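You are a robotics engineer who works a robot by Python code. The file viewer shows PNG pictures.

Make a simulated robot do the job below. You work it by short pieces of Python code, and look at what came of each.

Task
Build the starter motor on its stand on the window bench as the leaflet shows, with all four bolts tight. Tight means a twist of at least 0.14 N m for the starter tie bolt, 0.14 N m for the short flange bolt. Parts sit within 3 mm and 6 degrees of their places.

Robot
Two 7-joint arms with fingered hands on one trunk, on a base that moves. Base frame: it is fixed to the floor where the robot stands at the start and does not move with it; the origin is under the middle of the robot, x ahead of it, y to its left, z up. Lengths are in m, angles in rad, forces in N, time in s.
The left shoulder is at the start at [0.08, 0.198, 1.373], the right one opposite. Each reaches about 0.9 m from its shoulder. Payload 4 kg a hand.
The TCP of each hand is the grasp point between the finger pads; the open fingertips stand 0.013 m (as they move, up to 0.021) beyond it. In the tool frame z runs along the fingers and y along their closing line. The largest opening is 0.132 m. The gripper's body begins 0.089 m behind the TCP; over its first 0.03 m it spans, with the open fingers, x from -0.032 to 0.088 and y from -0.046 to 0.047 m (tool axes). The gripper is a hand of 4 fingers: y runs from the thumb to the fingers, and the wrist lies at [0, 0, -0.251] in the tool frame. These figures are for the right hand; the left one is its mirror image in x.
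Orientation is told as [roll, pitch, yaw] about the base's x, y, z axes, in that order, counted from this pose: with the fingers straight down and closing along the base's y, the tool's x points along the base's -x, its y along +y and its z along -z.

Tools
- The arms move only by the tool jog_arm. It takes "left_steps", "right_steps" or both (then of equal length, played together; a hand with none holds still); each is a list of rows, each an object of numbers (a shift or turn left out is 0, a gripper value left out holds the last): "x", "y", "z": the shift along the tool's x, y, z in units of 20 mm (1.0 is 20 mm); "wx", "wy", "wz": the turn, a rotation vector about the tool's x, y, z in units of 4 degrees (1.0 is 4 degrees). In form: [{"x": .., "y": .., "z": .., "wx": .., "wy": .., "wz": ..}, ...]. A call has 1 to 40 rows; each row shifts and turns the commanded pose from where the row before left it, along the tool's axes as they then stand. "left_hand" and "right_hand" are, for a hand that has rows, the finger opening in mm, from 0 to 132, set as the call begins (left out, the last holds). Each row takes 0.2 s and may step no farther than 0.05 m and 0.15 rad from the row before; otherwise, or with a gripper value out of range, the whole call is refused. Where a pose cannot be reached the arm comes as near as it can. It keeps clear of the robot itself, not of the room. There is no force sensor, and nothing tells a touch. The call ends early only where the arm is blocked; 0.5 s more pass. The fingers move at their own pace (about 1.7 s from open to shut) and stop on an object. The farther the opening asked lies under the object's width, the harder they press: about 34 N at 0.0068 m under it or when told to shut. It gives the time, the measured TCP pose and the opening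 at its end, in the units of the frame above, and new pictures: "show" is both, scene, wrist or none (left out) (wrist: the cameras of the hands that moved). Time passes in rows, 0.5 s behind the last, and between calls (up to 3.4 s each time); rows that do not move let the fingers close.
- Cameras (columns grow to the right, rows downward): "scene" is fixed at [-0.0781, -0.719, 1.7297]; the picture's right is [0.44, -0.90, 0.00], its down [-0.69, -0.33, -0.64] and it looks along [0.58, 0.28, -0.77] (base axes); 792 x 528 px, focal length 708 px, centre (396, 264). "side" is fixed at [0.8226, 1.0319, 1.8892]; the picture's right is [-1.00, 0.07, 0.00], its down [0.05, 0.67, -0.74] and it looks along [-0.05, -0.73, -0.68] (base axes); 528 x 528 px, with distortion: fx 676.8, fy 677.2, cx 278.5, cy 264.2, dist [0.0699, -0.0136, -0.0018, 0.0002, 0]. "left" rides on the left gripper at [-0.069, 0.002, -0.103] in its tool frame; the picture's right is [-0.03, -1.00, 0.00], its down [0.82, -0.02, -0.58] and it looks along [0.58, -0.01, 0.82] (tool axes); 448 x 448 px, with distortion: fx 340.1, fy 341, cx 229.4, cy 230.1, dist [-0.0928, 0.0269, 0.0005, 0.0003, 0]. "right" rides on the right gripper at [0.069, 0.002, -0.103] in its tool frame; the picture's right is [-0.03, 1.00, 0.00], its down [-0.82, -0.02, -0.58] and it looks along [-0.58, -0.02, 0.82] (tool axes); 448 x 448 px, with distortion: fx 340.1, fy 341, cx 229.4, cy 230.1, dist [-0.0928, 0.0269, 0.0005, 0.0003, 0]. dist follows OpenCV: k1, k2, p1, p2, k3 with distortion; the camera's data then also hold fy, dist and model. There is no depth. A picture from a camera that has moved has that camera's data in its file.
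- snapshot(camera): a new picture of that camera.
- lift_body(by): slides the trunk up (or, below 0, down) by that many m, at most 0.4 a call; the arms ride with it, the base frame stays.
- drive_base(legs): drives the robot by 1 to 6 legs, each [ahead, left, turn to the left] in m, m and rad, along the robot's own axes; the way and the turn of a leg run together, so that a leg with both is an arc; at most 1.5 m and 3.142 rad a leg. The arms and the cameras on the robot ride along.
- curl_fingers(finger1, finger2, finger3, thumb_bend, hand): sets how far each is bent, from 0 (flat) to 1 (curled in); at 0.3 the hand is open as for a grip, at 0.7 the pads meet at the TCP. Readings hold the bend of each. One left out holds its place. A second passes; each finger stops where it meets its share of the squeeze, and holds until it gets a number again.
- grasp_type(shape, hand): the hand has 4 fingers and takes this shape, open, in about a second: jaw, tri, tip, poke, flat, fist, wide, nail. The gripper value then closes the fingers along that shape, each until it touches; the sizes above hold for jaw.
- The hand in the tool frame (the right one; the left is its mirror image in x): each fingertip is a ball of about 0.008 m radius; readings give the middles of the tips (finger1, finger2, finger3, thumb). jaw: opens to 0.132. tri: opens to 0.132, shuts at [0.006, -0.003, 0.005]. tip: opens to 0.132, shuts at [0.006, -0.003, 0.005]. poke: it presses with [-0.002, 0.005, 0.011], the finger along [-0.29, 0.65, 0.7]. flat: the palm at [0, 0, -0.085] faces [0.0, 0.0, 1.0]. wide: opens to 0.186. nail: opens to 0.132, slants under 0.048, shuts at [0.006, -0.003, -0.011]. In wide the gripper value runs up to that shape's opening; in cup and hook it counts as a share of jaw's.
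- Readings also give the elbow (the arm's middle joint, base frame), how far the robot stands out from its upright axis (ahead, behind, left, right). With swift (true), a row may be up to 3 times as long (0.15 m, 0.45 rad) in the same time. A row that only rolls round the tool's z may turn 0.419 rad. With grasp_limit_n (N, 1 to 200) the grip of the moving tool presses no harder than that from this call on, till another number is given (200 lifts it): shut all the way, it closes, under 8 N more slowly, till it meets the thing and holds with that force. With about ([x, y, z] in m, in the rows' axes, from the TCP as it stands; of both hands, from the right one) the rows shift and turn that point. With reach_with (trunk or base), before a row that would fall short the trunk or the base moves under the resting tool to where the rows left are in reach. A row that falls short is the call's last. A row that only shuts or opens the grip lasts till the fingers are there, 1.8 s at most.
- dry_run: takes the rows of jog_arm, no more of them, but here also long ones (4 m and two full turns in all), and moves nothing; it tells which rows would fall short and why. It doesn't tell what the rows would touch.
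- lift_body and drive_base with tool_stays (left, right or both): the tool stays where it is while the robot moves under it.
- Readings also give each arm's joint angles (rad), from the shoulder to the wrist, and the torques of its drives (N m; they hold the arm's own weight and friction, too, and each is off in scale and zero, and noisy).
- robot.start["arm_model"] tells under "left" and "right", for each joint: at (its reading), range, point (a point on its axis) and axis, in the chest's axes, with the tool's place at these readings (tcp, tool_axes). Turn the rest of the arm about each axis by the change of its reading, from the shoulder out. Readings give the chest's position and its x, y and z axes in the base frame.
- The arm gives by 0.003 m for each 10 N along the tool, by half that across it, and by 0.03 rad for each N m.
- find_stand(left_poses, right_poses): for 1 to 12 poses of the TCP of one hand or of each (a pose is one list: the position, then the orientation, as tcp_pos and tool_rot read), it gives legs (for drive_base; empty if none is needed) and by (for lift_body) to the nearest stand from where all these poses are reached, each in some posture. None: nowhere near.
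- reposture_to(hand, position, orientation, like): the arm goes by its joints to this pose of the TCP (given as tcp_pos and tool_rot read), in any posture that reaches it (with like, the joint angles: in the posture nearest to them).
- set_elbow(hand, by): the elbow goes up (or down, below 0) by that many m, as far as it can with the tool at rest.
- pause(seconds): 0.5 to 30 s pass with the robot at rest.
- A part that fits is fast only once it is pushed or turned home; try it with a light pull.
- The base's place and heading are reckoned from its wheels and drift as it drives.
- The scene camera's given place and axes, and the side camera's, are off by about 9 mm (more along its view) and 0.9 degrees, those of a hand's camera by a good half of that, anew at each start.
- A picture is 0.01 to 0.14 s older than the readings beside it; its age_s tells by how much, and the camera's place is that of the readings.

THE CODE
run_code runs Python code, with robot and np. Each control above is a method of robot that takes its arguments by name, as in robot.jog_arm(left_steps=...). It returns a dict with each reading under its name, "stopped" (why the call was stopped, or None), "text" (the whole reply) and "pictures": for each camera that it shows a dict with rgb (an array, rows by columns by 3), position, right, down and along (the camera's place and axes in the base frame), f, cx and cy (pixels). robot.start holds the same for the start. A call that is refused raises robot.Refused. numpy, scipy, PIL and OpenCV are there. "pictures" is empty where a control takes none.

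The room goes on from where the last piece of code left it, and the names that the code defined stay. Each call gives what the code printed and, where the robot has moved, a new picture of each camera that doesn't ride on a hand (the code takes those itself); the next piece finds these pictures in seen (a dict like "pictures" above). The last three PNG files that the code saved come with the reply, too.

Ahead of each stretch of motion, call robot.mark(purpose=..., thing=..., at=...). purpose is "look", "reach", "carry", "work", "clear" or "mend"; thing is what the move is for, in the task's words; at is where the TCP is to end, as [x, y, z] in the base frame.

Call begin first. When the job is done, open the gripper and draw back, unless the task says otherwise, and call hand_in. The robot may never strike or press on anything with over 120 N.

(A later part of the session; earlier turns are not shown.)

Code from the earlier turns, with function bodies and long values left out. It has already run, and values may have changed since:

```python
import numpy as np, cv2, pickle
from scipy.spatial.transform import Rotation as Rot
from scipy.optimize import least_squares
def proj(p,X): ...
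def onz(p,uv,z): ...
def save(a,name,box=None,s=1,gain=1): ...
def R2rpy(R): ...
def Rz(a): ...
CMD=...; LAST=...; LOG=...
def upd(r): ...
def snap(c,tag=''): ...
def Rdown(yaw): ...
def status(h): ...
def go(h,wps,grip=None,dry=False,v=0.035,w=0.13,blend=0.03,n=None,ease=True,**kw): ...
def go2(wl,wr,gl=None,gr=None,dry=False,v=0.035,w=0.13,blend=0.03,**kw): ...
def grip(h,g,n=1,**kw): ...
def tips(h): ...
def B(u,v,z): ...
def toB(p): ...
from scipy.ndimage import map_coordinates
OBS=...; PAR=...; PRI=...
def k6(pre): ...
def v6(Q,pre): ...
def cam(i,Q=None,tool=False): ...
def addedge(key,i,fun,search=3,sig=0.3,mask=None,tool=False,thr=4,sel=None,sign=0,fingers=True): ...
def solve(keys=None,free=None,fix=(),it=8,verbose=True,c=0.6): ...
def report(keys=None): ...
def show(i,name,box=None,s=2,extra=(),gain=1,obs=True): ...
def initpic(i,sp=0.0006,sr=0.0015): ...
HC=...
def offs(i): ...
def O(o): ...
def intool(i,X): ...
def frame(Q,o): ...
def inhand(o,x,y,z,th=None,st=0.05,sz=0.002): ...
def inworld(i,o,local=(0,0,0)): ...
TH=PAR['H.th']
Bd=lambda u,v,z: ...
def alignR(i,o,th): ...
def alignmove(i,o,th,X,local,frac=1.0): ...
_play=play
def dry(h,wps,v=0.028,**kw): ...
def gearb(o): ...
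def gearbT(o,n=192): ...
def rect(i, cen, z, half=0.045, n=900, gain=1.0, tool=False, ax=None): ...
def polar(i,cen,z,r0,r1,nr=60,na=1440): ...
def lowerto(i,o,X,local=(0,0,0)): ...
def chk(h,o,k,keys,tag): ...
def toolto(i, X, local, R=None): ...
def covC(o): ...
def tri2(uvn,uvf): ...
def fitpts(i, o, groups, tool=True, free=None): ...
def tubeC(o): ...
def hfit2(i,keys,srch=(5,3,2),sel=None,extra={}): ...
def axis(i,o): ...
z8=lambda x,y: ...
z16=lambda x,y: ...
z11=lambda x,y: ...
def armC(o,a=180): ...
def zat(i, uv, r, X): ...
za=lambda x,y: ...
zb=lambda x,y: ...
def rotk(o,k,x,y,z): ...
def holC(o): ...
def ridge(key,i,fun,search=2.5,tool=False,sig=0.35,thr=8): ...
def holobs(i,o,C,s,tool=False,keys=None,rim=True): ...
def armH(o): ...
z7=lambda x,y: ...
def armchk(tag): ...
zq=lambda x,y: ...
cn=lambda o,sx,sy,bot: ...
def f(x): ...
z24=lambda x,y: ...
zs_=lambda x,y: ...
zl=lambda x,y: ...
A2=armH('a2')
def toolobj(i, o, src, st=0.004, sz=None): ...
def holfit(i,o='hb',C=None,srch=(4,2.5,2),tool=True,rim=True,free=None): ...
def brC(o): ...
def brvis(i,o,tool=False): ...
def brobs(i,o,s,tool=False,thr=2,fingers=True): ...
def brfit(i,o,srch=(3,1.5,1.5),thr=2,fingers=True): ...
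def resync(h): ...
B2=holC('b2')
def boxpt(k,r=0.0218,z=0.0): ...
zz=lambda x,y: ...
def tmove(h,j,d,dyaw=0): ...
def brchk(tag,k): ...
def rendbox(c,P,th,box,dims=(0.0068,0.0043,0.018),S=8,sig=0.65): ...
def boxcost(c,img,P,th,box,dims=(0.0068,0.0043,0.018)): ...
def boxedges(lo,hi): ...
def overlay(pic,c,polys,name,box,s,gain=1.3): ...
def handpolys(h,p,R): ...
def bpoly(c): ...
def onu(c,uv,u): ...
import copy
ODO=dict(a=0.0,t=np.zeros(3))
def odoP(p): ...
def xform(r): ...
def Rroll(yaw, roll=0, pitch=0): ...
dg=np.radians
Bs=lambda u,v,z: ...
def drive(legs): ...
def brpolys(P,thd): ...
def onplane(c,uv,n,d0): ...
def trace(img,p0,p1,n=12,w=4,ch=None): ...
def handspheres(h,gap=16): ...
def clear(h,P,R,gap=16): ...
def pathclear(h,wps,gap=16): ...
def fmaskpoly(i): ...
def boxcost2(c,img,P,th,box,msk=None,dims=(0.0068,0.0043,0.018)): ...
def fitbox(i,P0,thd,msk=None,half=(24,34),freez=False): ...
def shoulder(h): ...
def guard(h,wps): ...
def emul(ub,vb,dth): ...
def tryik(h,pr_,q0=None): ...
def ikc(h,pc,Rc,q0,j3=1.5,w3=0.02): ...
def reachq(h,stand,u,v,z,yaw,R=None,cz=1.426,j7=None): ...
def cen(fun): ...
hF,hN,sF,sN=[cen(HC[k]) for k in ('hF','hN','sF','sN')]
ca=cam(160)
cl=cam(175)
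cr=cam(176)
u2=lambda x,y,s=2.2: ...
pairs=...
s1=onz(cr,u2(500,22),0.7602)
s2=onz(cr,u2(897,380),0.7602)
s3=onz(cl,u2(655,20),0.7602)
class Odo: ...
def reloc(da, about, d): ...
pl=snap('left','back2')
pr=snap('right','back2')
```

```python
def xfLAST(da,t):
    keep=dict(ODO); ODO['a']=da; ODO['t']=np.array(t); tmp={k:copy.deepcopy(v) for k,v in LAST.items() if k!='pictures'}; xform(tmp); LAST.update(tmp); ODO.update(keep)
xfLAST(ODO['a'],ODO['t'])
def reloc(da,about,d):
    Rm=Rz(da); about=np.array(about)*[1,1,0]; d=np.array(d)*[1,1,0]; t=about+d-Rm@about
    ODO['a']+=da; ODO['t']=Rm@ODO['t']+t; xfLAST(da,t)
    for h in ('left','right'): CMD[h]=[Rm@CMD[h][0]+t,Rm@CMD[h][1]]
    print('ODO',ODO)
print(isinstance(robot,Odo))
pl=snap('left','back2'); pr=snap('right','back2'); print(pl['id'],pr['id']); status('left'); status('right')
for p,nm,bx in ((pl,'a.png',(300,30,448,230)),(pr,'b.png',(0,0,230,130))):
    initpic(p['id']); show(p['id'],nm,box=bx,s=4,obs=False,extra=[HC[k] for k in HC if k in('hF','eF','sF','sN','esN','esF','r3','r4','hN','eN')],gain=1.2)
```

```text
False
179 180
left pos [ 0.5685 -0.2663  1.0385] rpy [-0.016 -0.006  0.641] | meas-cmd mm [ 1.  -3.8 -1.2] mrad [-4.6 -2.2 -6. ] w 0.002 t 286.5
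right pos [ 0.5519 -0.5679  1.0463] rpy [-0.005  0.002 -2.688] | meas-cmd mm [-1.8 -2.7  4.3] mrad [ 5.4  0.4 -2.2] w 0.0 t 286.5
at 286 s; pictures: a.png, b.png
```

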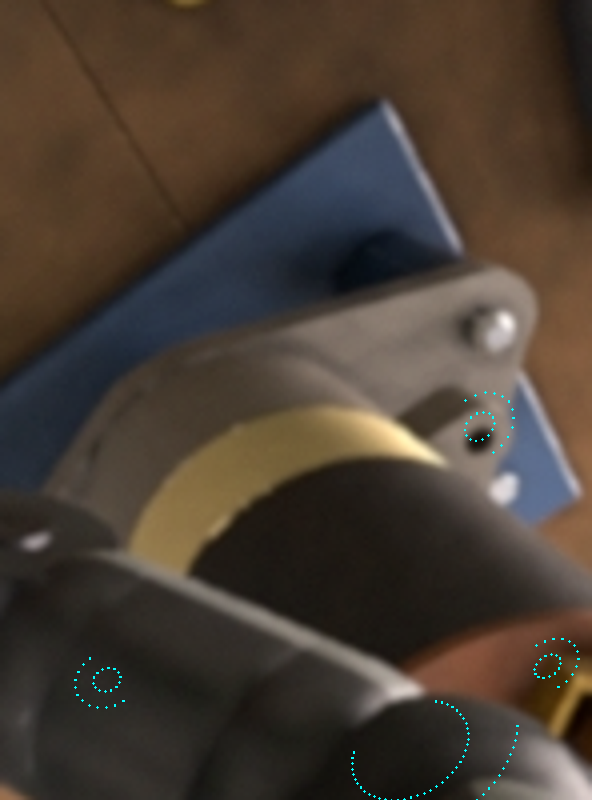

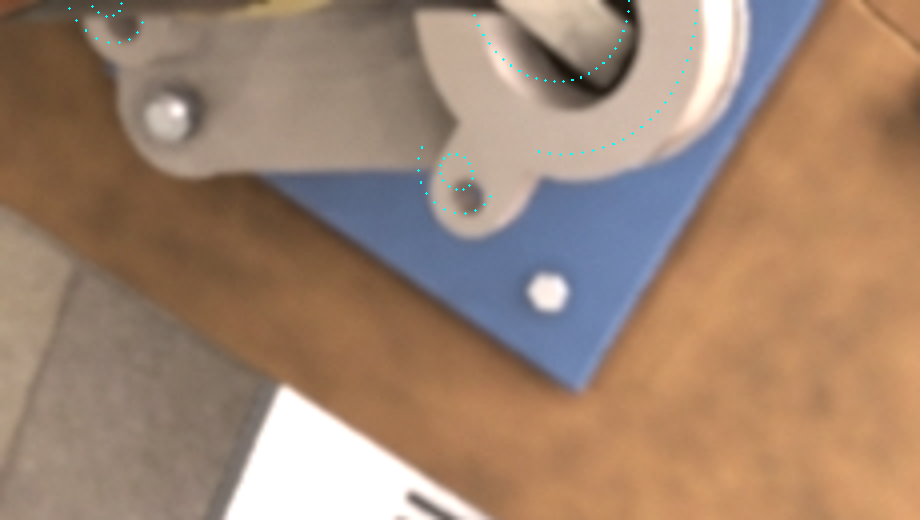

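```python
if '_upd' not in globals(): _upd=upd; _snap=snap
def upd(r):
    t_={k:v for k,v in r.items() if k!='pictures'}; xform(t_); r=dict(r); r.update(t_); return _upd(r)
def snap(c,tag=''):
    p=_snap(c,tag); assert LOG[p['id']] is p
    if c in('left','right'):
        Rm=Rz(ODO['a']); p['position']=odoP(p['position'])
        for k in ('right','down','along'): p[k]=Rm@np.array(p[k])
    return p
pl=snap('left','back2'); pr=snap('right','back2'); print(pl['id'],pr['id']); status('left'); status('right')
for p,nm,bx in ((pl,'a.png',(300,30,448,230)),(pr,'b.png',(0,0,230,130))):
    initpic(p['id']); show(p['id'],nm,box=bx,s=4,obs=False,extra=[HC[k] for k in HC if k in('hF','eF','sF','sN','esN','esF','r3','r4','hN','eN')],gain=1.2)
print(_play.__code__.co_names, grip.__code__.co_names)
```

```text
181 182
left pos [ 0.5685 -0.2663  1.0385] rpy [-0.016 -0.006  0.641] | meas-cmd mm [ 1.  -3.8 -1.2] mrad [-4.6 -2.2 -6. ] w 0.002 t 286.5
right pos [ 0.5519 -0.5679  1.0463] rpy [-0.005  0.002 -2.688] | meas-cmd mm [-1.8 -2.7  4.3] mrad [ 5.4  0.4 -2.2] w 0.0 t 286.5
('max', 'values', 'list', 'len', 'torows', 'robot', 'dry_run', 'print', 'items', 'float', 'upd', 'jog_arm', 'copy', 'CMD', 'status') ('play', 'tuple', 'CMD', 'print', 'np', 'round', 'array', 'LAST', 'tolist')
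at 286 s; pictures: a.png, b.png
```

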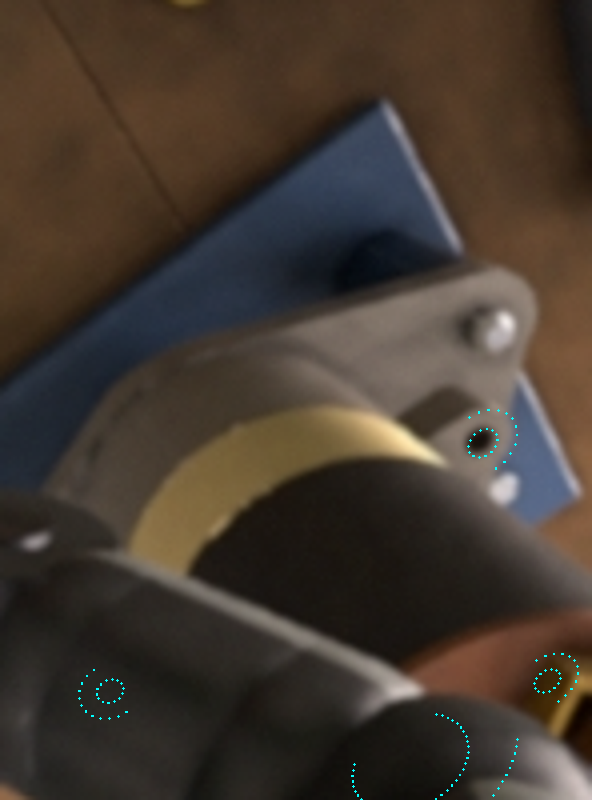

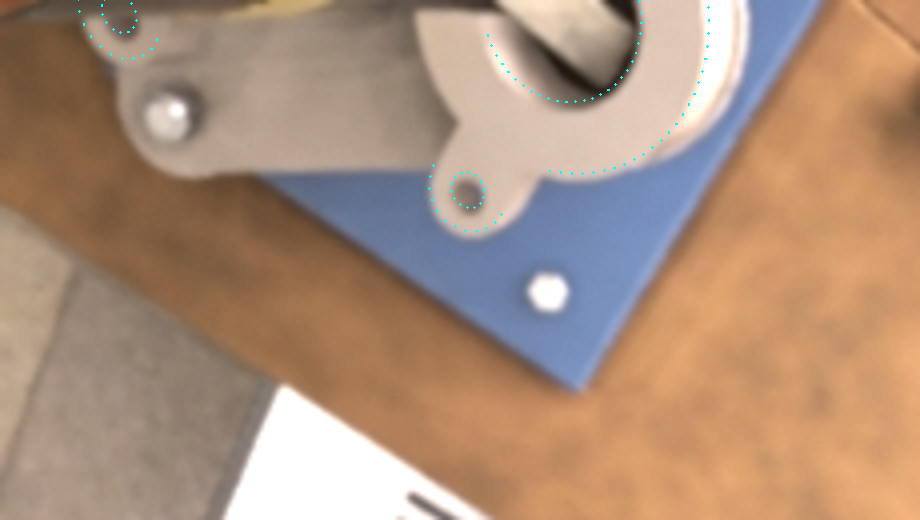

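```python
inhand('hL',-0.0178,0.0005,0.001,0.0,st=0.1,sz=0.002); inhand('hR',-0.0178,0.0003,0.002,0.0,st=0.1,sz=0.002)
brfit(181,'hL',srch=(4,2,1.5),fingers=False); brfit(182,'hR',srch=(4,2,1.5),fingers=False)
def showin(i,o,name,box,s,gain=1.3):
    p,R=frame(PAR,o); overlay(LOG[i],cam(i,tool=True),[(e@R.T+p,(0,255,0)) for e in boxedges((-PAR['K.a'],-PAR['K.b'],-PAR['K.h']),(PAR['K.a'],PAR['K.b'],0))],name,box,s,gain)
showin(181,'hL','a.png',(190,110,260,200),9,1.8); showin(182,'hR','b.png',(195,200,265,290),9,1.1)
```

```text
hL.x=-16.85(0.15) hL.y=0.19(0.03) hL.z=4.56(0.36) hL.th=20.86(6.47) hL.tx=-80.01(4.11) hL.ty=-16.74(3.56)
hLt0@181:0.98/4 hLt1@181:0.15/7 hLt2@181:0.46/7 hLt3@181:0.13/5 hLb1@181:0.23/7 hLb2@181:0.50/4 hLv1@181:0.45/7 hLv3@181:1.09/5
hR.x=-22.51(0.30) hR.y=-0.49(0.05) hR.z=6.70(0.38) hR.th=-20.16(13.72) hR.tx=-3.49(9.09) hR.ty=34.75(4.98)
hRt0@182:0.55/4 hRt1@182:0.04/7 hRt2@182:1.46/7 hRt3@182:0.14/7 hRb3@182:0.16/7 hRv0@182:0.25/7 hRv3@182:0.03/6
at 286 s; pictures: a.png, b.png
```

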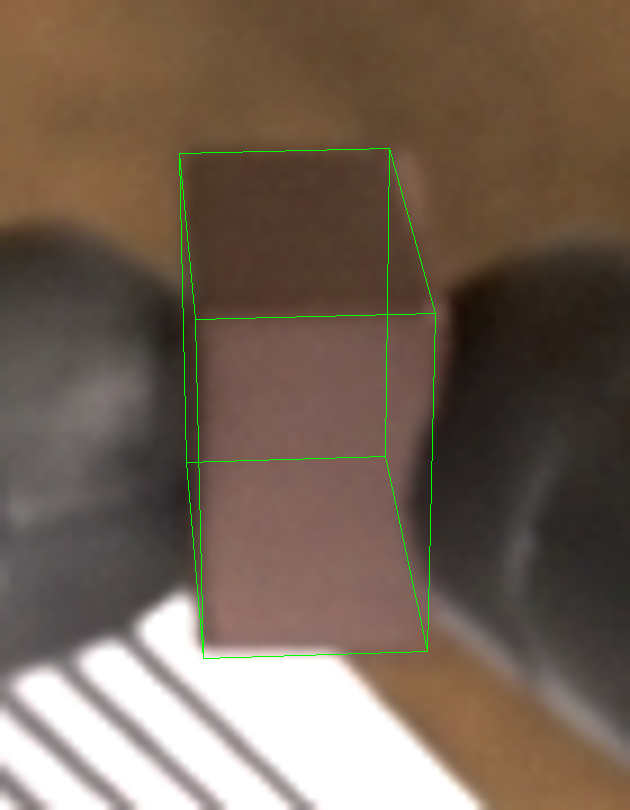

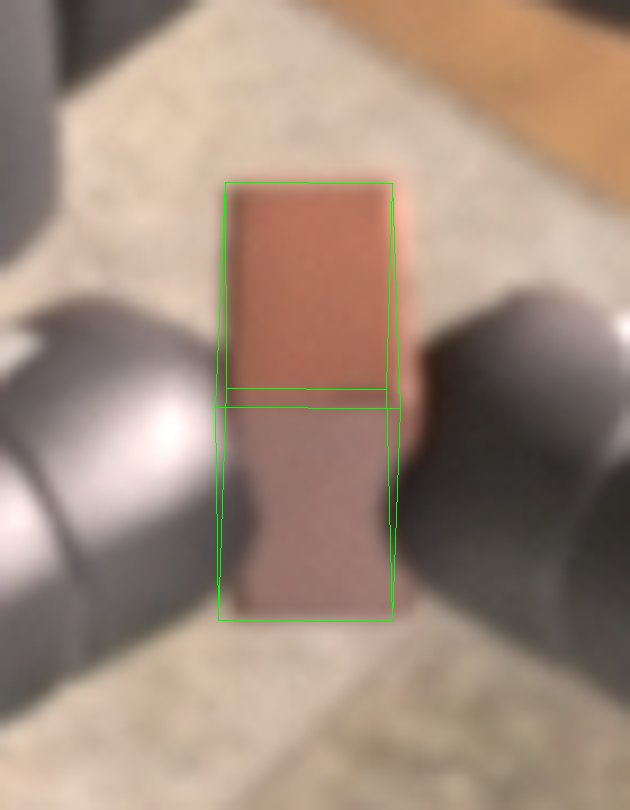

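```python
def cornfit(i,o,pts,box,s,z0,sz=0.0006):
    c=cam(i,tool=True); names=[o+'.'+k for k in ('x','y','z','th','tx','ty')]
    def f_(x):
        Q=dict(PAR); Q.update(zip(names,x)); p,R=frame(Q,o); r_=[]
        for (sx,sy,bot),uv in pts:
            X_=p+R@np.array([sx*PAR['K.a'],sy*PAR['K.b'],-PAR['K.h']*bot]); r_+=list((np.array(proj(c,X_)).ravel()-(np.array(uv)/s-0.5+box[:2]))/0.6)
        return np.r_[r_,(x[2]-z0)/sz,x[3]/0.05,x[4]/0.15,x[5]/0.05]
    r_=least_squares(f_,[PAR[n] for n in names],x_scale=[1e-3]*3+[0.03]*3); PAR.update(zip(names,r_.x)); print(o,np.round(r_.x*1000,1),np.round(r_.fun,1))
def which(i,o):
    p,R=frame(PAR,o); c=cam(i,tool=True)
    for k in [(sx,sy,bt) for bt in (1,0) for sx in (-1,1) for sy in (-1,1)]: print(k,np.round(np.array(proj(c,p+R@np.array([k[0]*0.0068,k[1]*0.0043,-0.018*k[2]]))).ravel(),1),end='; ')
    print()
which(181,'hL'); which(182,'hR')
```

```text
(-1, -1, 1) [232.4 160.2]; (-1, 1, 1) [210.3 160.9]; (1, -1, 1) [232.8 126. ]; (1, 1, 1) [209.4 126.5]; (-1, -1, 0) [237.1 181.8]; (-1, 1, 0) [212.2 182.7]; (1, -1, 0) [237.9 144.3]; (1, 1, 0) [211.3 145. ]; 
(-1, -1, 1) [219.5 219.8]; (-1, 1, 1) [238.1 219.9]; (1, -1, 1) [219.7 242.6]; (1, 1, 1) [237.4 242.8]; (-1, -1, 0) [218.5 244.8]; (-1, 1, 0) [239.  244.9]; (1, -1, 0) [218.8 268.4]; (1, 1, 0) [238.1 268.6];
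at 286 s; pictures: none, as the robot has not moved
```

```python
cornfit(181,'hL',[((1,1,1),(180,153)),((1,-1,1),(414,148)),((1,1,0),(190,318)),((1,-1,0),(450,311)),((-1,1,0),(196,651)),((-1,-1,0),(440,645))],np.array([190,110]),9,0.001)
cornfit(182,'hR',[((-1,-1,1),(227,184)),((-1,1,1),(412,184)),((-1,-1,0),(224,408)),((-1,1,0),(424,408)),((1,-1,0),(232,620)),((1,1,0),(416,620))],np.array([195,200]),9,0.002)
showin(181,'hL','a.png',(190,110,260,200),9,1.8); showin(182,'hR','b.png',(195,200,265,290),9,1.1)
for o in ('hL','hR'):
    p,R=frame(PAR,o); print(o,'top',p*1000,'bottom',(p+R@[0,0,-0.018])*1000)
```

```text
hL [-18.3   0.1   1.5  19.4 -56.9   0.6] [ 1.6 -0.9 -1.7 -0.5  1.  -1.6 -1.4 -0.9  1.4  2.  -1.   2.2  0.8  0.4 -0.4  0. ]
hR [-19.2   0.4   2.5  -8.6   7.   13.7] [ 1.1 -0.9 -1.  -1.1  0.8 -0.5 -0.8 -0.8  0.2  1.9 -0.3  1.6  0.8 -0.2  0.   0.3]
hL top [-18.2793   0.082    1.4686] bottom [-18.2678   1.1063  19.4394]
hR top [-19.1784   0.3524   2.4861] bottom [-18.9314   0.2255  20.4839]
at 286 s; pictures: a.png, b.png
```

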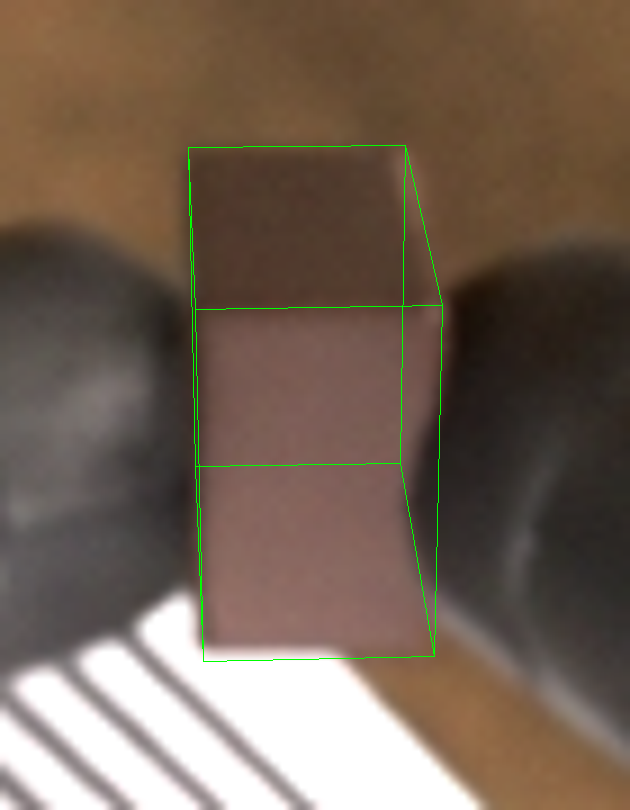

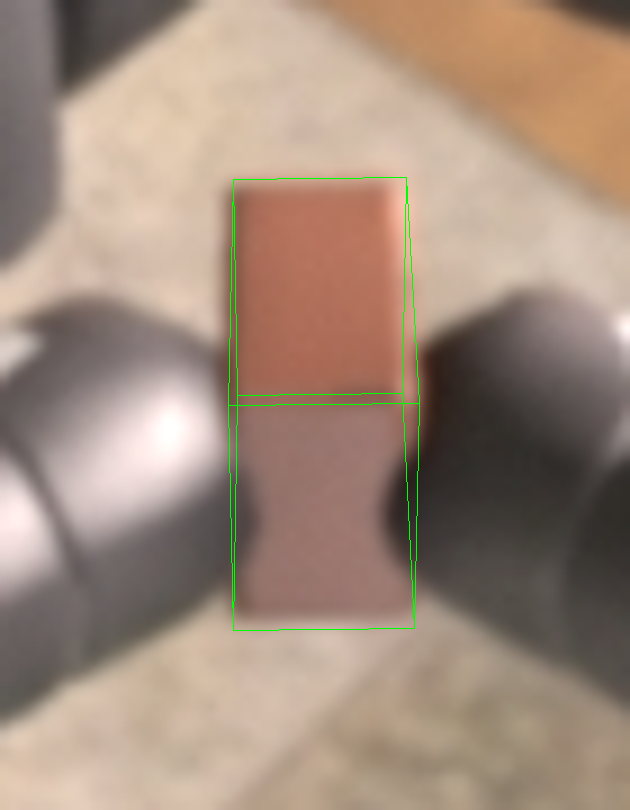

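```python
i=181
XH=boxpt(2,r=0.0216,z=0.008+0.016)
P,R=alignmove(i,'hL',PAR['b2.th'],XH,(0,0,-0.018)); print(toB(P),R2rpy(R))
wl=[(P+[0,0,0.03]+Bd(-5,10,0),R),(P,R)]; wr=[(B(0.05,-0.185,1.04),CMD['right'][1])]
guard('left',wl); guard('right',wr)
robot.mark(purpose='carry',thing='brush 4 into its box on the brush holder',at=[float(x) for x in P-[0,0,0.024]])
r=go2(wl,wr,v=0.025,blend=0.015)
pl=snap('left','hover box2'); j=pl['id']; initpic(j); print(j)
show(j,'a.png',box=(60,0,400,300),s=3,obs=False,extra=[A2['ct'],A2['st'],B2['R']]+[B2[k+str(n)] for k in 'eab' for n in range(4)]+[HC['hF'],HC['eF']],gain=1.3)
```

```text
[-0.0303 -0.0252  1.0058] [-0.0528 -0.0011  0.5673]
guard (r,dz,margin) [(0.353, -0.386, -0.041), (0.361, -0.416, -0.006)]
guard (r,dz,margin) [(0.436, -0.383, 0.027)]
left pos [ 0.5663 -0.4353  1.0046] rpy [-0.056 -0.004  0.568] | meas-cmd mm [ 0.1 -5.  -1.2] mrad [-1.2 -4.2  0.7] w 0.002 t 289.0
right pos [ 0.6088 -0.6081  1.0438] rpy [-0.007  0.004 -2.688] | meas-cmd mm [-3.8 -5.1  3.8] mrad [ 8.  -0.5 -2.2] w 0.0 t 289.0
183
at 289 s; pictures: scene, side, a.png
```

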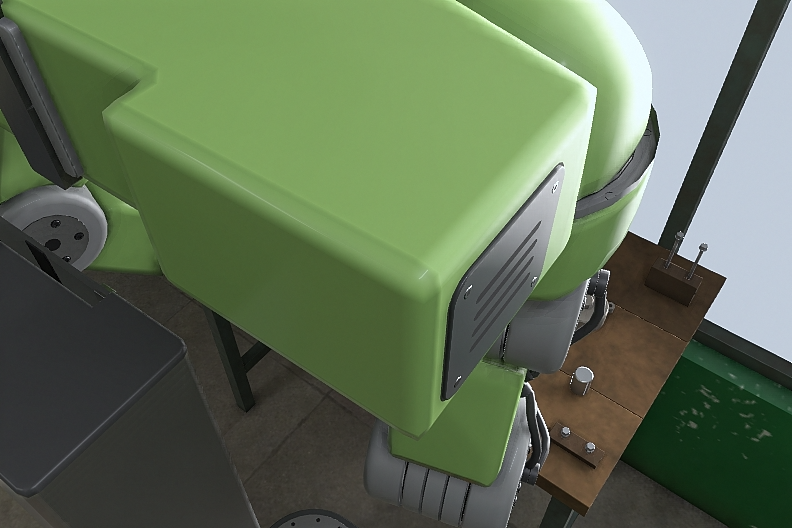

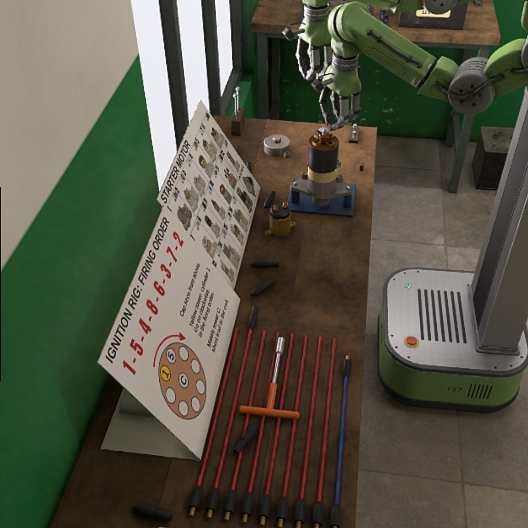

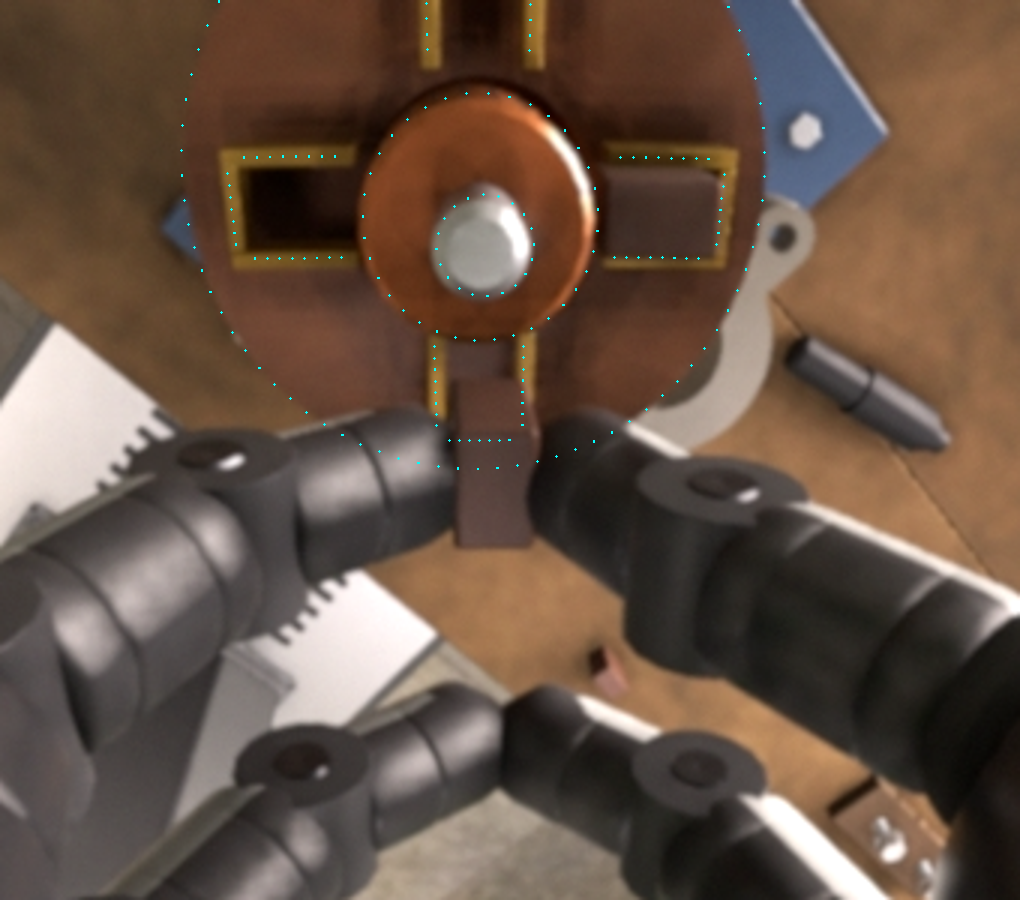

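```python
def holchk(j,sel=None,hk=('sF','esF'),srch=(4,2.5,2),skip=(),wide=True):
    initpic(j)
    if wide:
        for n,s_ in zip(k6('p%d'%j),[0.002]*3+[0.002,0.002,0.01]): PRI[n]=(0.0,s_)
    for s in srch:
        for k in hk: addedge(k,j,HC[k],search=s,sel=sel)
        addedge('a2ct',j,A2['ct'],search=s,thr=3,sel=sel); addedge('a2st',j,A2['st'],search=s,thr=3,sel=sel); addedge('b2R',j,B2['R'],search=s,thr=3,sel=sel)
        for k in B2:
            if k[0] in 'eab' and k not in skip: ridge('b2'+k,j,B2[k],search=min(s,3))
        ks=[k for k in OBS if k[1]==j and not OBS[k]['tool']]; solve(ks,free=['p%d'%j],verbose=False)
    report(ks); print('corr',v6(PAR,'p%d'%j)*1000,'off',offs(j)[0]*1000,offs(j)[1]*1000)
holchk(j,sel=lambda uv:uv[:,1]<128,skip=('e2','a2','b2'))
show(j,'a.png',box=(110,0,350,200),s=4.5,gain=1.5)
c=cam(j); zt=O('b2')[2]+0.008
for uv in [(245,166),(248,250),(350,165),(350,249),(441,20),(522,20),(447,360),(514,360)]:
    print(Rz(-PAR['b2.th'])@(onz(c,np.array(uv)/3-0.33+[60,0],zt)-O('b2'))*1000)
print('pocket in tool',intool(j,boxpt(2,r=0.0216,z=0.008))*1000)
```

```text
sF@183:0.70/14 esF@183:0.52/11 a2ct@183:0.50/34 a2st@183:0.48/18 b2R@183:1.50/23 b2e1@183:1.14/7 b2a1@183:0.33/8 b2b1@183:0.93/6 b2e3@183:2.59/3 b2b3@183:0.50/8
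corr [ 1.0474 -0.4351  0.5776 -3.0875  7.1359 14.1426] off [ 1.0164 -5.3978 -0.4251] [-3.1655  2.9153 14.635 ]
[ 4.7882 28.2382  8.    ]
[-5.0946 28.8546  8.    ]
[ 4.9377 15.4587  8.    ]
[-4.9675 15.9525  8.    ]
[20.6815  4.2745  8.    ]
[20.9005 -5.0768  8.    ]
[-19.2012   3.7026   8.    ]
[-19.1313  -5.3309   8.    ]
pocket in tool [-19.7376   3.3155  36.4189]
at 289 s; pictures: a.png
```

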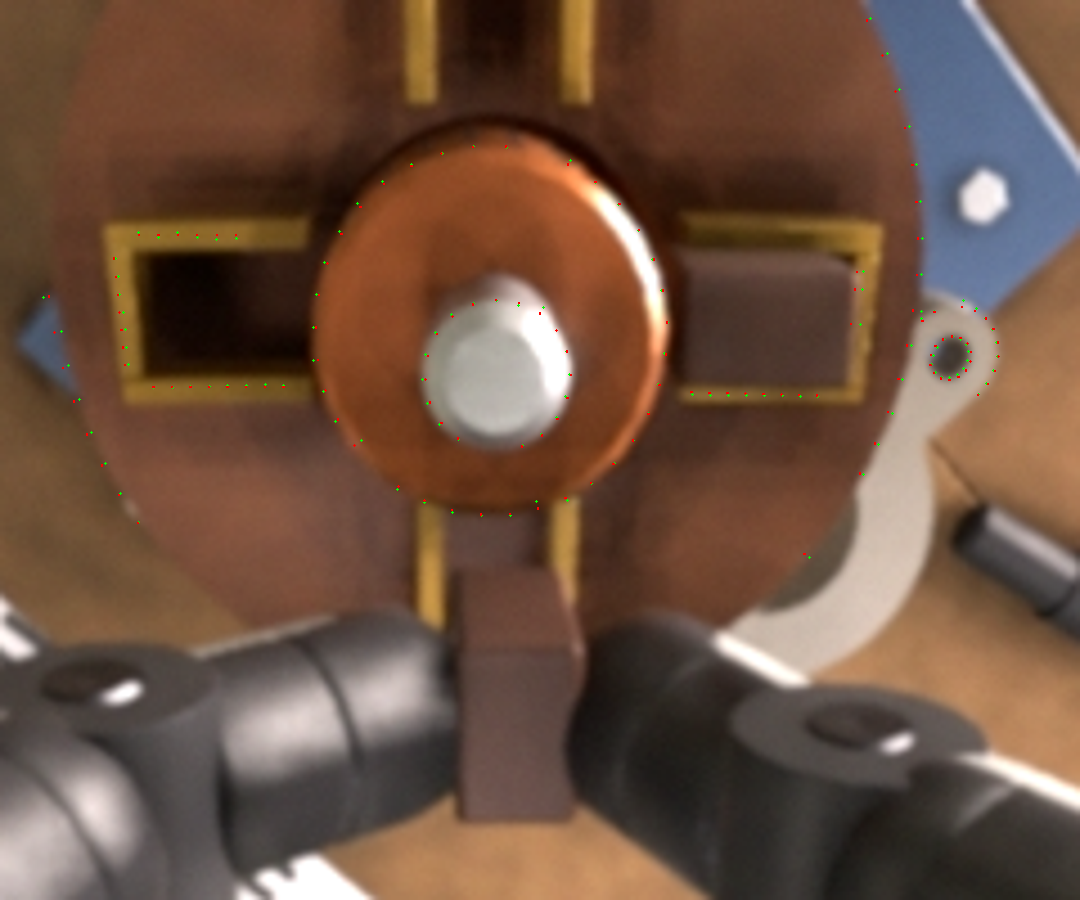

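```python
def wallprof(j,k,r0,r1,z=0.008):
    c=cam(j); img=LOG[j]['rgb'].astype(float); a=PAR['b2.th']+k*np.pi/2; e=np.array([np.cos(a),np.sin(a),0]); n=np.array([-np.sin(a),np.cos(a),0])
    ys=np.arange(-10,10.01,0.1)/1000; prof=0
    for r_ in np.linspace(r0,r1,8):
        uv=np.array(proj(c,O('b2')+e*r_+[0,0,z]+ys[:,None]*n)); Y=img[...,1]*1.0+img[...,0]*0.3-img[...,2]*1.3
        prof=prof+map_coordinates(Y,[uv[:,1],uv[:,0]],order=1)/8
    out=[]
    for sg in (-1,1):
        m=(ys*sg>0.002); p=prof[m]; y=ys[m]; th=(p.max()+np.percentile(p,15))/2; idx=np.where(p>th)[0]; out.append((y[idx[0]]*1000,y[idx[-1]]*1000))
    cen_=np.mean(out); print('box',k,'walls',np.round(out,2).tolist(),'centre %.2f'%cen_); return cen_/1000,n
dy,n_=wallprof(j,2,0.018,0.0205); wallprof(j,0,0.016,0.021); wallprof(j,1,0.017,0.027); wallprof(j,3,0.017,0.027)
cornfit(j,'hL',[((1,1,1),(458,570)),((1,-1,1),(558,567)),((1,1,0),(461,651)),((1,-1,0),(583,648)),((-1,1,0),(462,820)),((-1,-1,0),(577,818))],np.array([110,0]),4.5,0.0012)
XP=boxpt(2,r=0.0214,z=0.008)+n_*dy
print('bottom - pocket',Rz(-PAR['b2.th']-np.pi)@(inworld(j,'hL',(0,0,-0.018))-XP)*1000,'axis',axis(j,'hL'),'rot err',Rot.from_matrix(alignR(j,'hL',PAR['b2.th'])).as_rotvec()*1000)
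```

```text
box 2 walls [[-6.2, -4.1], [5.7, 8.2]] centre 0.90
box 0 walls [[-7.8, -5.3], [4.4, 6.7]] centre -0.50
box 1 walls [[-7.3, -4.8], [5.0, 7.4]] centre 0.07
box 3 walls [[-7.0, -5.4], [5.9, 8.3]] centre 0.45
hL [-18.2  -0.    2.   11.6 -68.1   1.4] [-1.5 -0.8  1.4  0.  -0.3 -1.1  0.  -0.5  0.2  1.3  0.2  1.3  1.4  0.2 -0.5  0. ]
bottom - pocket [ 1.731   0.3143 16.5334] axis [ 0.0132 -0.0069  0.9999] rot err [ -9.4744 -11.5076 -11.1169]
at 289 s; pictures: none, as the robot has not moved
```

```python
P,R=alignmove(j,'hL',PAR['b2.th']+0.006,XP+[0,0,0.002],(0,0,-0.018),frac=0.8)
P0_=CMD['left'][0]
r=go('left',[(P+[0,0,0.012],R),(P,R)],v=0.005,blend=0.002)
pl=snap('left','over box2'); j=pl['id']
holchk(j,sel=lambda uv:uv[:,1]<128,skip=('e2','a2','b2','e0','a0','b0','e3','a3','b3'))
save(LOG[j]['rgb'],'a.png',box=(170,80,280,200),s=8,gain=1.6)
```

```text
left pos [ 0.5665 -0.4337  0.9901] rpy [-0.064 -0.002  0.559] | meas-cmd mm [-0.7 -4.8 -1.1] mrad [-1.4  2.4 -4.3] w 0.002 t 290.8
sF@184:0.49/9 esF@184:0.34/9 a2ct@184:1.41/29 a2st@184:1.29/13 b2R@184:1.22/17 b2e1@184:0.62/7 b2a1@184:0.22/8 b2b1@184:0.45/5
corr [ 0.3314 -0.9813  0.3174 -3.7313  4.8643 14.1525] off [ 0.1316 -6.1289 -0.4392] [-4.3158  7.1183 10.0952]
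at 291 s; pictures: scene, side, a.png
```

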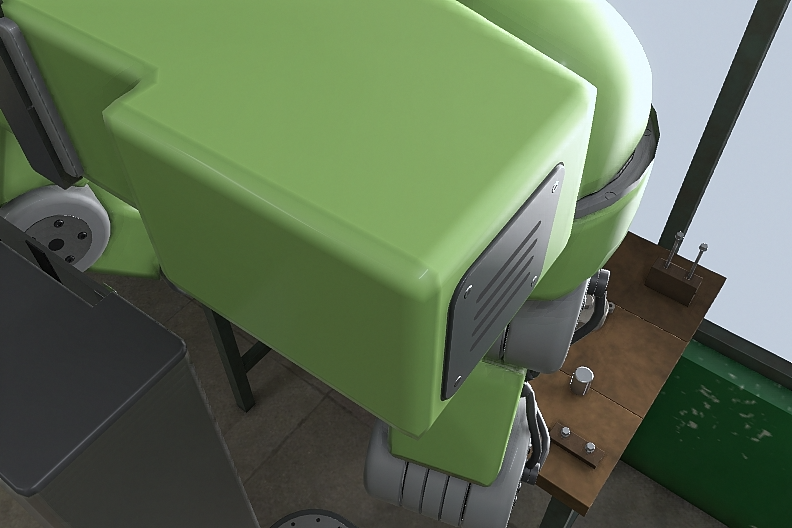

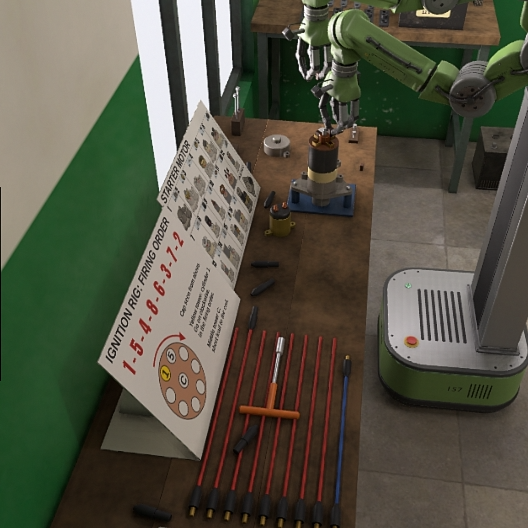

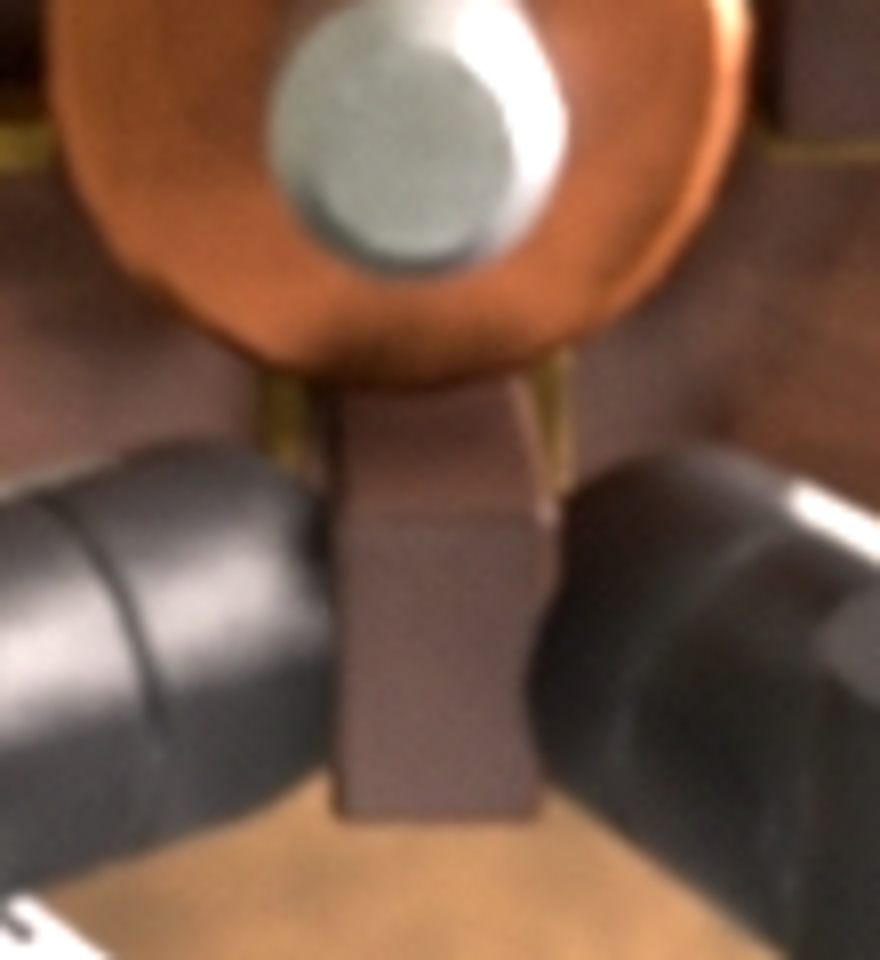

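```python
dy,n_=wallprof(j,2,0.0185,0.0205)
XP=boxpt(2,r=0.0214,z=0.008)+n_*dy
e_=Rz(-PAR['b2.th']-np.pi)@(inworld(j,'hL',(0,0,-0.018))-XP)*1000; print('bottom - pocket',e_,'axis',axis(j,'hL'))
c=cam(j)
for uv,z in [((420,392),O('a2')[2]),((420,512),inworld(j,'hL')[2]),((440,825),inworld(j,'hL')[2])]:
    print(Rz(-PAR['b2.th']-np.pi)@(onz(c,np.array(uv)/8-0.44+[170,80],z)-O('a2'))*1000)
print(LAST['left_joint torques'])
```

```text
box 2 walls [[-6.1, -4.3], [6.3, 8.1]] centre 1.00
bottom - pocket [1.2217 0.0784 1.9135] axis [0.0064 0.0005 1.    ]
[13.591   0.5744  0.    ]
[15.8692  0.2147  7.6963]
[29.588   1.1486  7.6963]
[-0.95, 5.94, 11.63, 5.97, 0.06, -0.16, 0.0]
at 291 s; pictures: none, as the robot has not moved
```

```python
P,R=CMD['left']; a_=PAR['b2.th']+np.pi; er=np.array([np.cos(a_),np.sin(a_),0])
P1=P-er*0.0012
r=go('left',[(P1-[0,0,0.0005],R),(P1-[0,0,0.009],R)],v=0.002,blend=0.0005)
print(LAST['left_joint torques']); tips('left')
pl=snap('left','in box2'); j=pl['id']
holchk(j,sel=lambda uv:uv[:,1]<128,skip=('e2','a2','b2','e0','a0','b0','e3','a3','b3'),hk=())
print('bottom - pocket',Rz(-PAR['b2.th']-np.pi)@(inworld(j,'hL',(0,0,-0.018))-XP)*1000)
p,R_=frame(PAR,'hL'); overlay(LOG[j],cam(j,tool=True),[(e@R_.T+p,(0,255,0)) for e in boxedges((-PAR['K.a'],-PAR['K.b'],-PAR['K.h']),(PAR['K.a'],PAR['K.b'],0))],'a.png',(170,80,280,200),7,1.6)
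```

```text
left pos [ 0.5666 -0.4332  0.9824] rpy [-0.064 -0.002  0.559] | meas-cmd mm [-1.6 -5.   0.2] mrad [-1.4  2.4 -4.3] w 0.0025 t 292.4
[-0.82, 5.36, 11.15, 5.84, 0.08, -0.13, 0.0]
tips [[-17.7, 10.2, 5.6], [17.6, 5.6, 4.3], [17.9, -7.5, 3.8], [-17.0, -10.2, 4.8]] [0.69, 0.71, 0.71, 0.69] jaw
a2ct@185:0.60/26 a2st@185:0.25/18 b2R@185:0.34/20 b2e1@185:1.07/7 b2a1@185:0.35/6
corr [ 2.0231 -0.6328  0.0705  5.3773  6.5361 23.035 ] off [ 0.3266 -5.7345  0.6185] [ 4.4232  8.6825 19.5807]
bottom - pocket [-0.428  -0.4797 -5.9666]
at 292 s; pictures: scene, side, a.png
```

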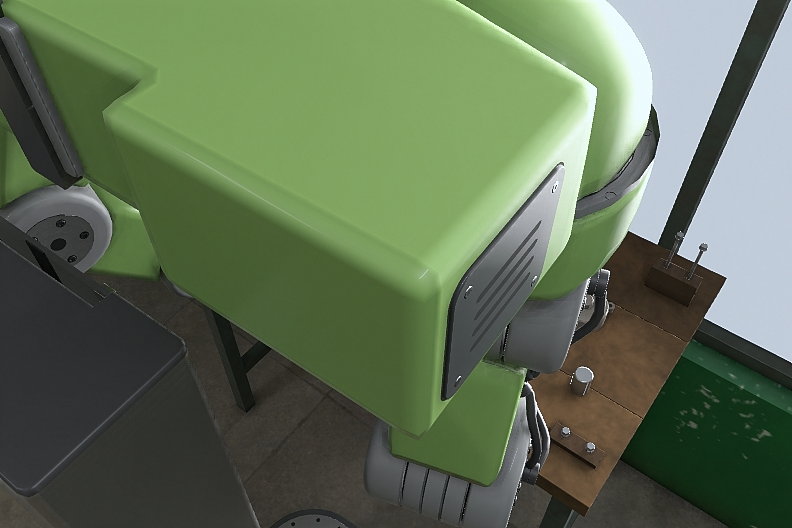

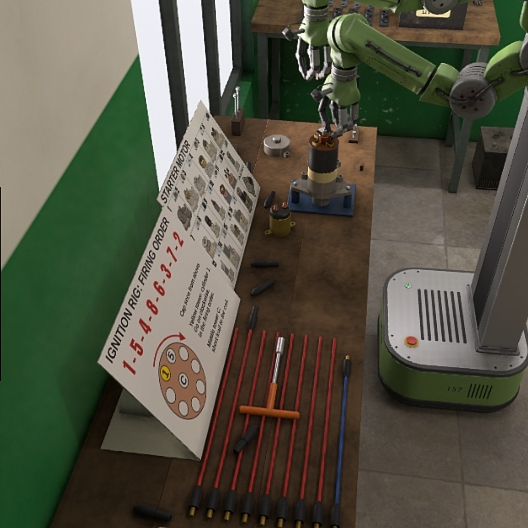

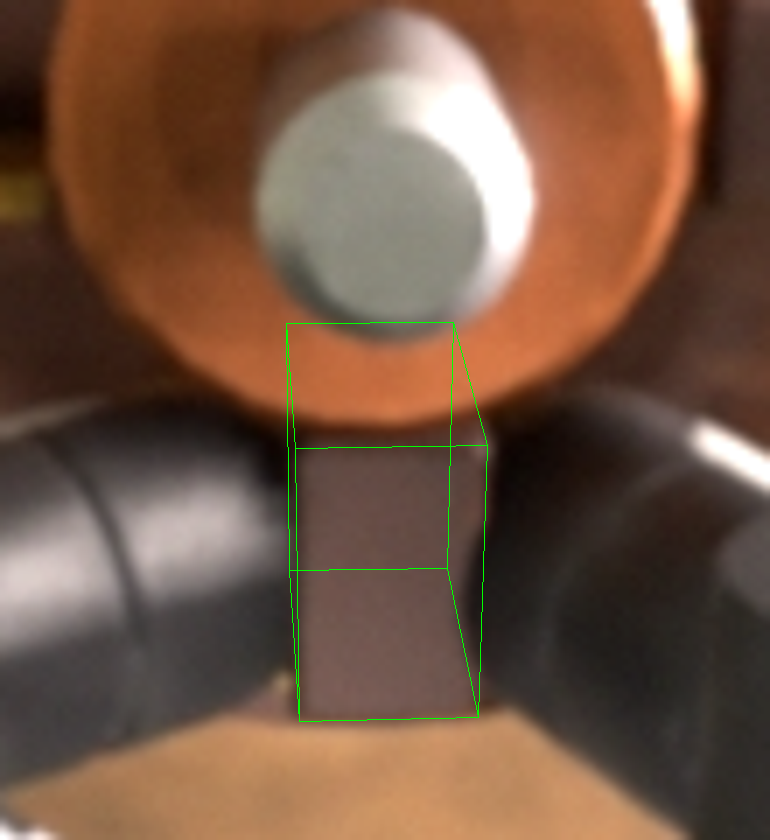

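```python
P,R=CMD['left']
robot.mark(purpose='clear',thing='brush 4',at=[float(x) for x in B(-0.01,0.23,1.035)])
grip('left',17,n=3)
r=go('left',[(P+[0,0,0.036],R)],v=0.012)
pl=snap('left','rel box2'); j=pl['id']
holchk(j,sel=lambda uv:uv[:,1]<128,skip=('e2','a2','b2','e3','a3','b3'))
Xb=boxpt(2,r=0.0214,z=0.0)
overlay(LOG[j],cam(j),[(e@Rz(PAR['b2.th']).T+Xb,(0,255,0)) for e in boxedges((-0.0068,-0.0043,0),(0.0068,0.0043,0.018))],'a.png',(130,0,330,190),4.5,1.5)
```

```text
left pos [ 0.5665 -0.4332  0.9822] rpy [-0.064 -0.002  0.559] | meas-cmd mm [-1.7 -5.  -0. ] mrad [-1.4  2.4 -4.3] w 0.0165 t 293.9
tips [[-18.5, 17.9, 4.9], [17.8, 15.7, 4.9], [18.9, -16.4, 5.1], [-18.0, -16.4, 5.5]] [0.65, 0.65, 0.65, 0.65]
left pos [ 0.5675 -0.4322  1.0166] rpy [-0.066 -0.005  0.559] | meas-cmd mm [-0.7 -4.  -1.6] mrad [-1.5 -1.2 -4.3] w 0.0165 t 295.1
sF@186:0.64/14 esF@186:0.24/11 a2ct@186:0.54/35 a2st@186:0.49/16 b2R@186:0.49/28 b2a0@186:0.44/4 b2b0@186:0.16/4 b2e1@186:0.54/7 b2a1@186:0.48/8 b2b1@186:0.35/7
corr [ 1.4172 -0.8272  1.3022  0.5616  4.2717  6.7963] off [ 0.4639 -5.4573  0.0851] [-1.4629  3.183   2.6804]
at 295 s; pictures: scene, side, a.png
```

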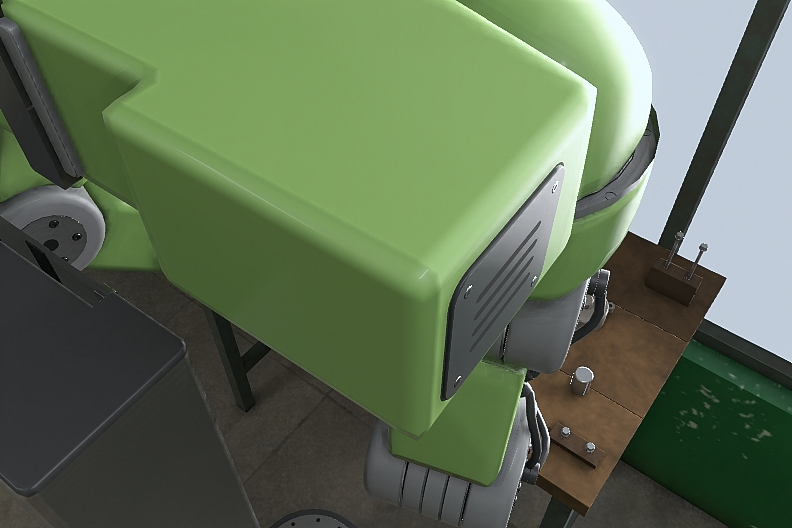

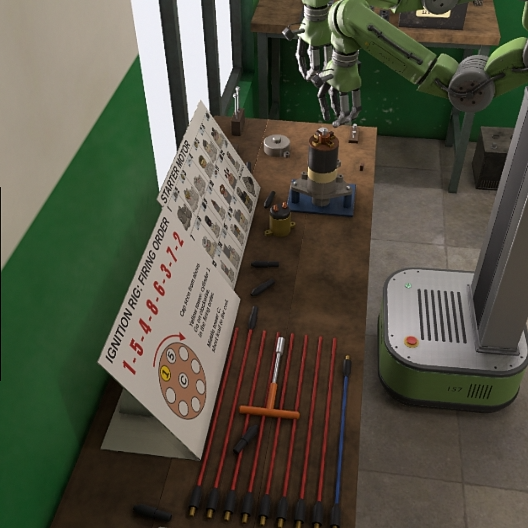

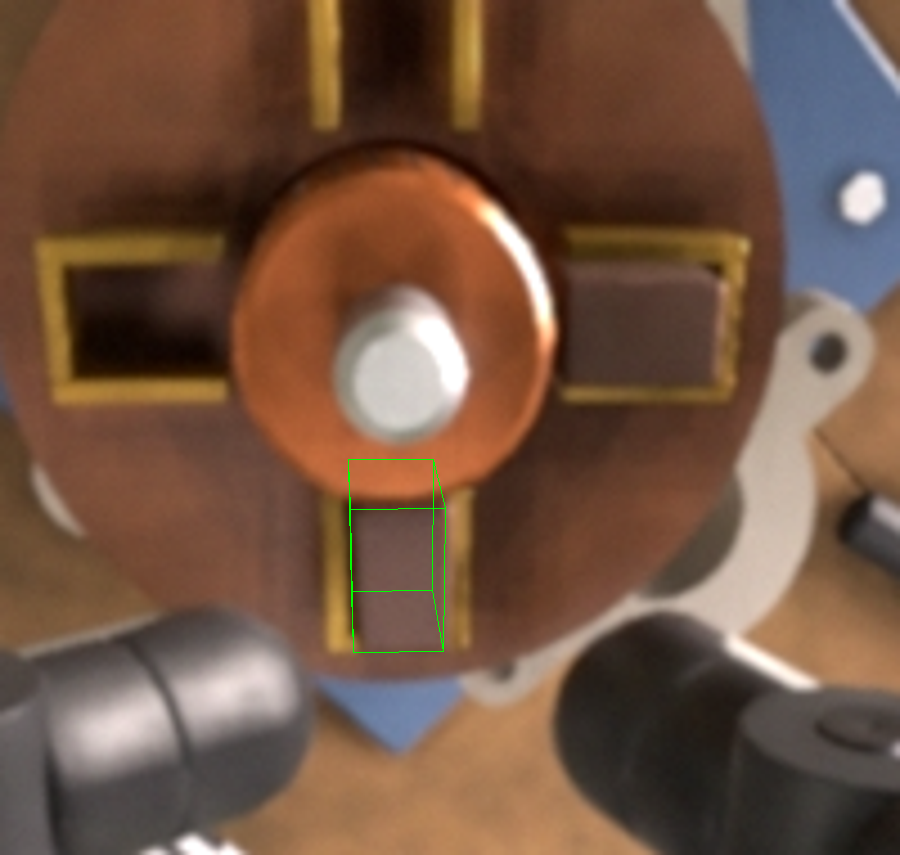

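```python
pr=snap('right','before box0'); i=pr['id']; initpic(i)
XH=boxpt(0,r=0.0215,z=0.008+0.016)
P,R=alignmove(i,'hR',PAR['b2.th']+np.pi,XH,(0,0,-0.018),frac=1.0); print(toB(P),R2rpy(R))
wr=[(P+[0,0,0.028]+Bd(5,-15,0),R),(P,R)]
wl=[(B(0.0,0.09,1.035),Rdown(TH+dg(45))),(B(0.0,0.25,1.035),Rdown(TH+dg(45)))]
guard('left',wl); guard('right',wr); dry('right',wr)
robot.mark(purpose='carry',thing='brush 3 into its box on the brush holder',at=[float(x) for x in P-[0,0,0.024]])
r=go2(wl,wr,v=0.028,blend=0.015)
pr=snap('right','hover box0'); j=pr['id']; initpic(j); print(j)
show(j,'a.png',box=(60,0,400,320),s=3,obs=False,extra=[A2['ct'],A2['st'],B2['R']]+[B2[k+str(n)] for k in 'eab' for n in range(4)]+[HC[k] for k in ('hF','eF','hN','eN','sF','esF')],gain=1.1)
```

```text
[0.0301 0.0346 1.0006] [ 0.0128 -0.0182 -2.5494]
guard (r,dz,margin) [(0.378, -0.394, 0.011), (0.418, -0.394, 0.021)]
guard (r,dz,margin) [(0.526, -0.401, 0.083), (0.532, -0.429, 0.173)]
12 right hand would fall short: row 7, 8, 9, 10, 11, 12 (row 7: the arm would meet the other arm; short by 0.02 m and 0.017 rad; the last pose is in reach with the trunk moved by -0.15 m; with reach_with the robot looks for a place from which the rows are in reach)
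left pos [ 0.6517 -0.1712  1.0338] rpy [-0.006  0.003  0.578] | meas-cmd mm [ 0.4 -4.3 -1.2] mrad [-6.7 -0.8 -4.4] w 0.0165 t 298.6
right pos [ 0.6345 -0.3879  1.0066] rpy [ 0.01  -0.016 -2.556] | meas-cmd mm [-2.8 -4.   6. ] mrad [ 3.6 -0.3 -6.6] w 0.0 t 298.6
188
at 299 s; pictures: scene, side, a.png
```

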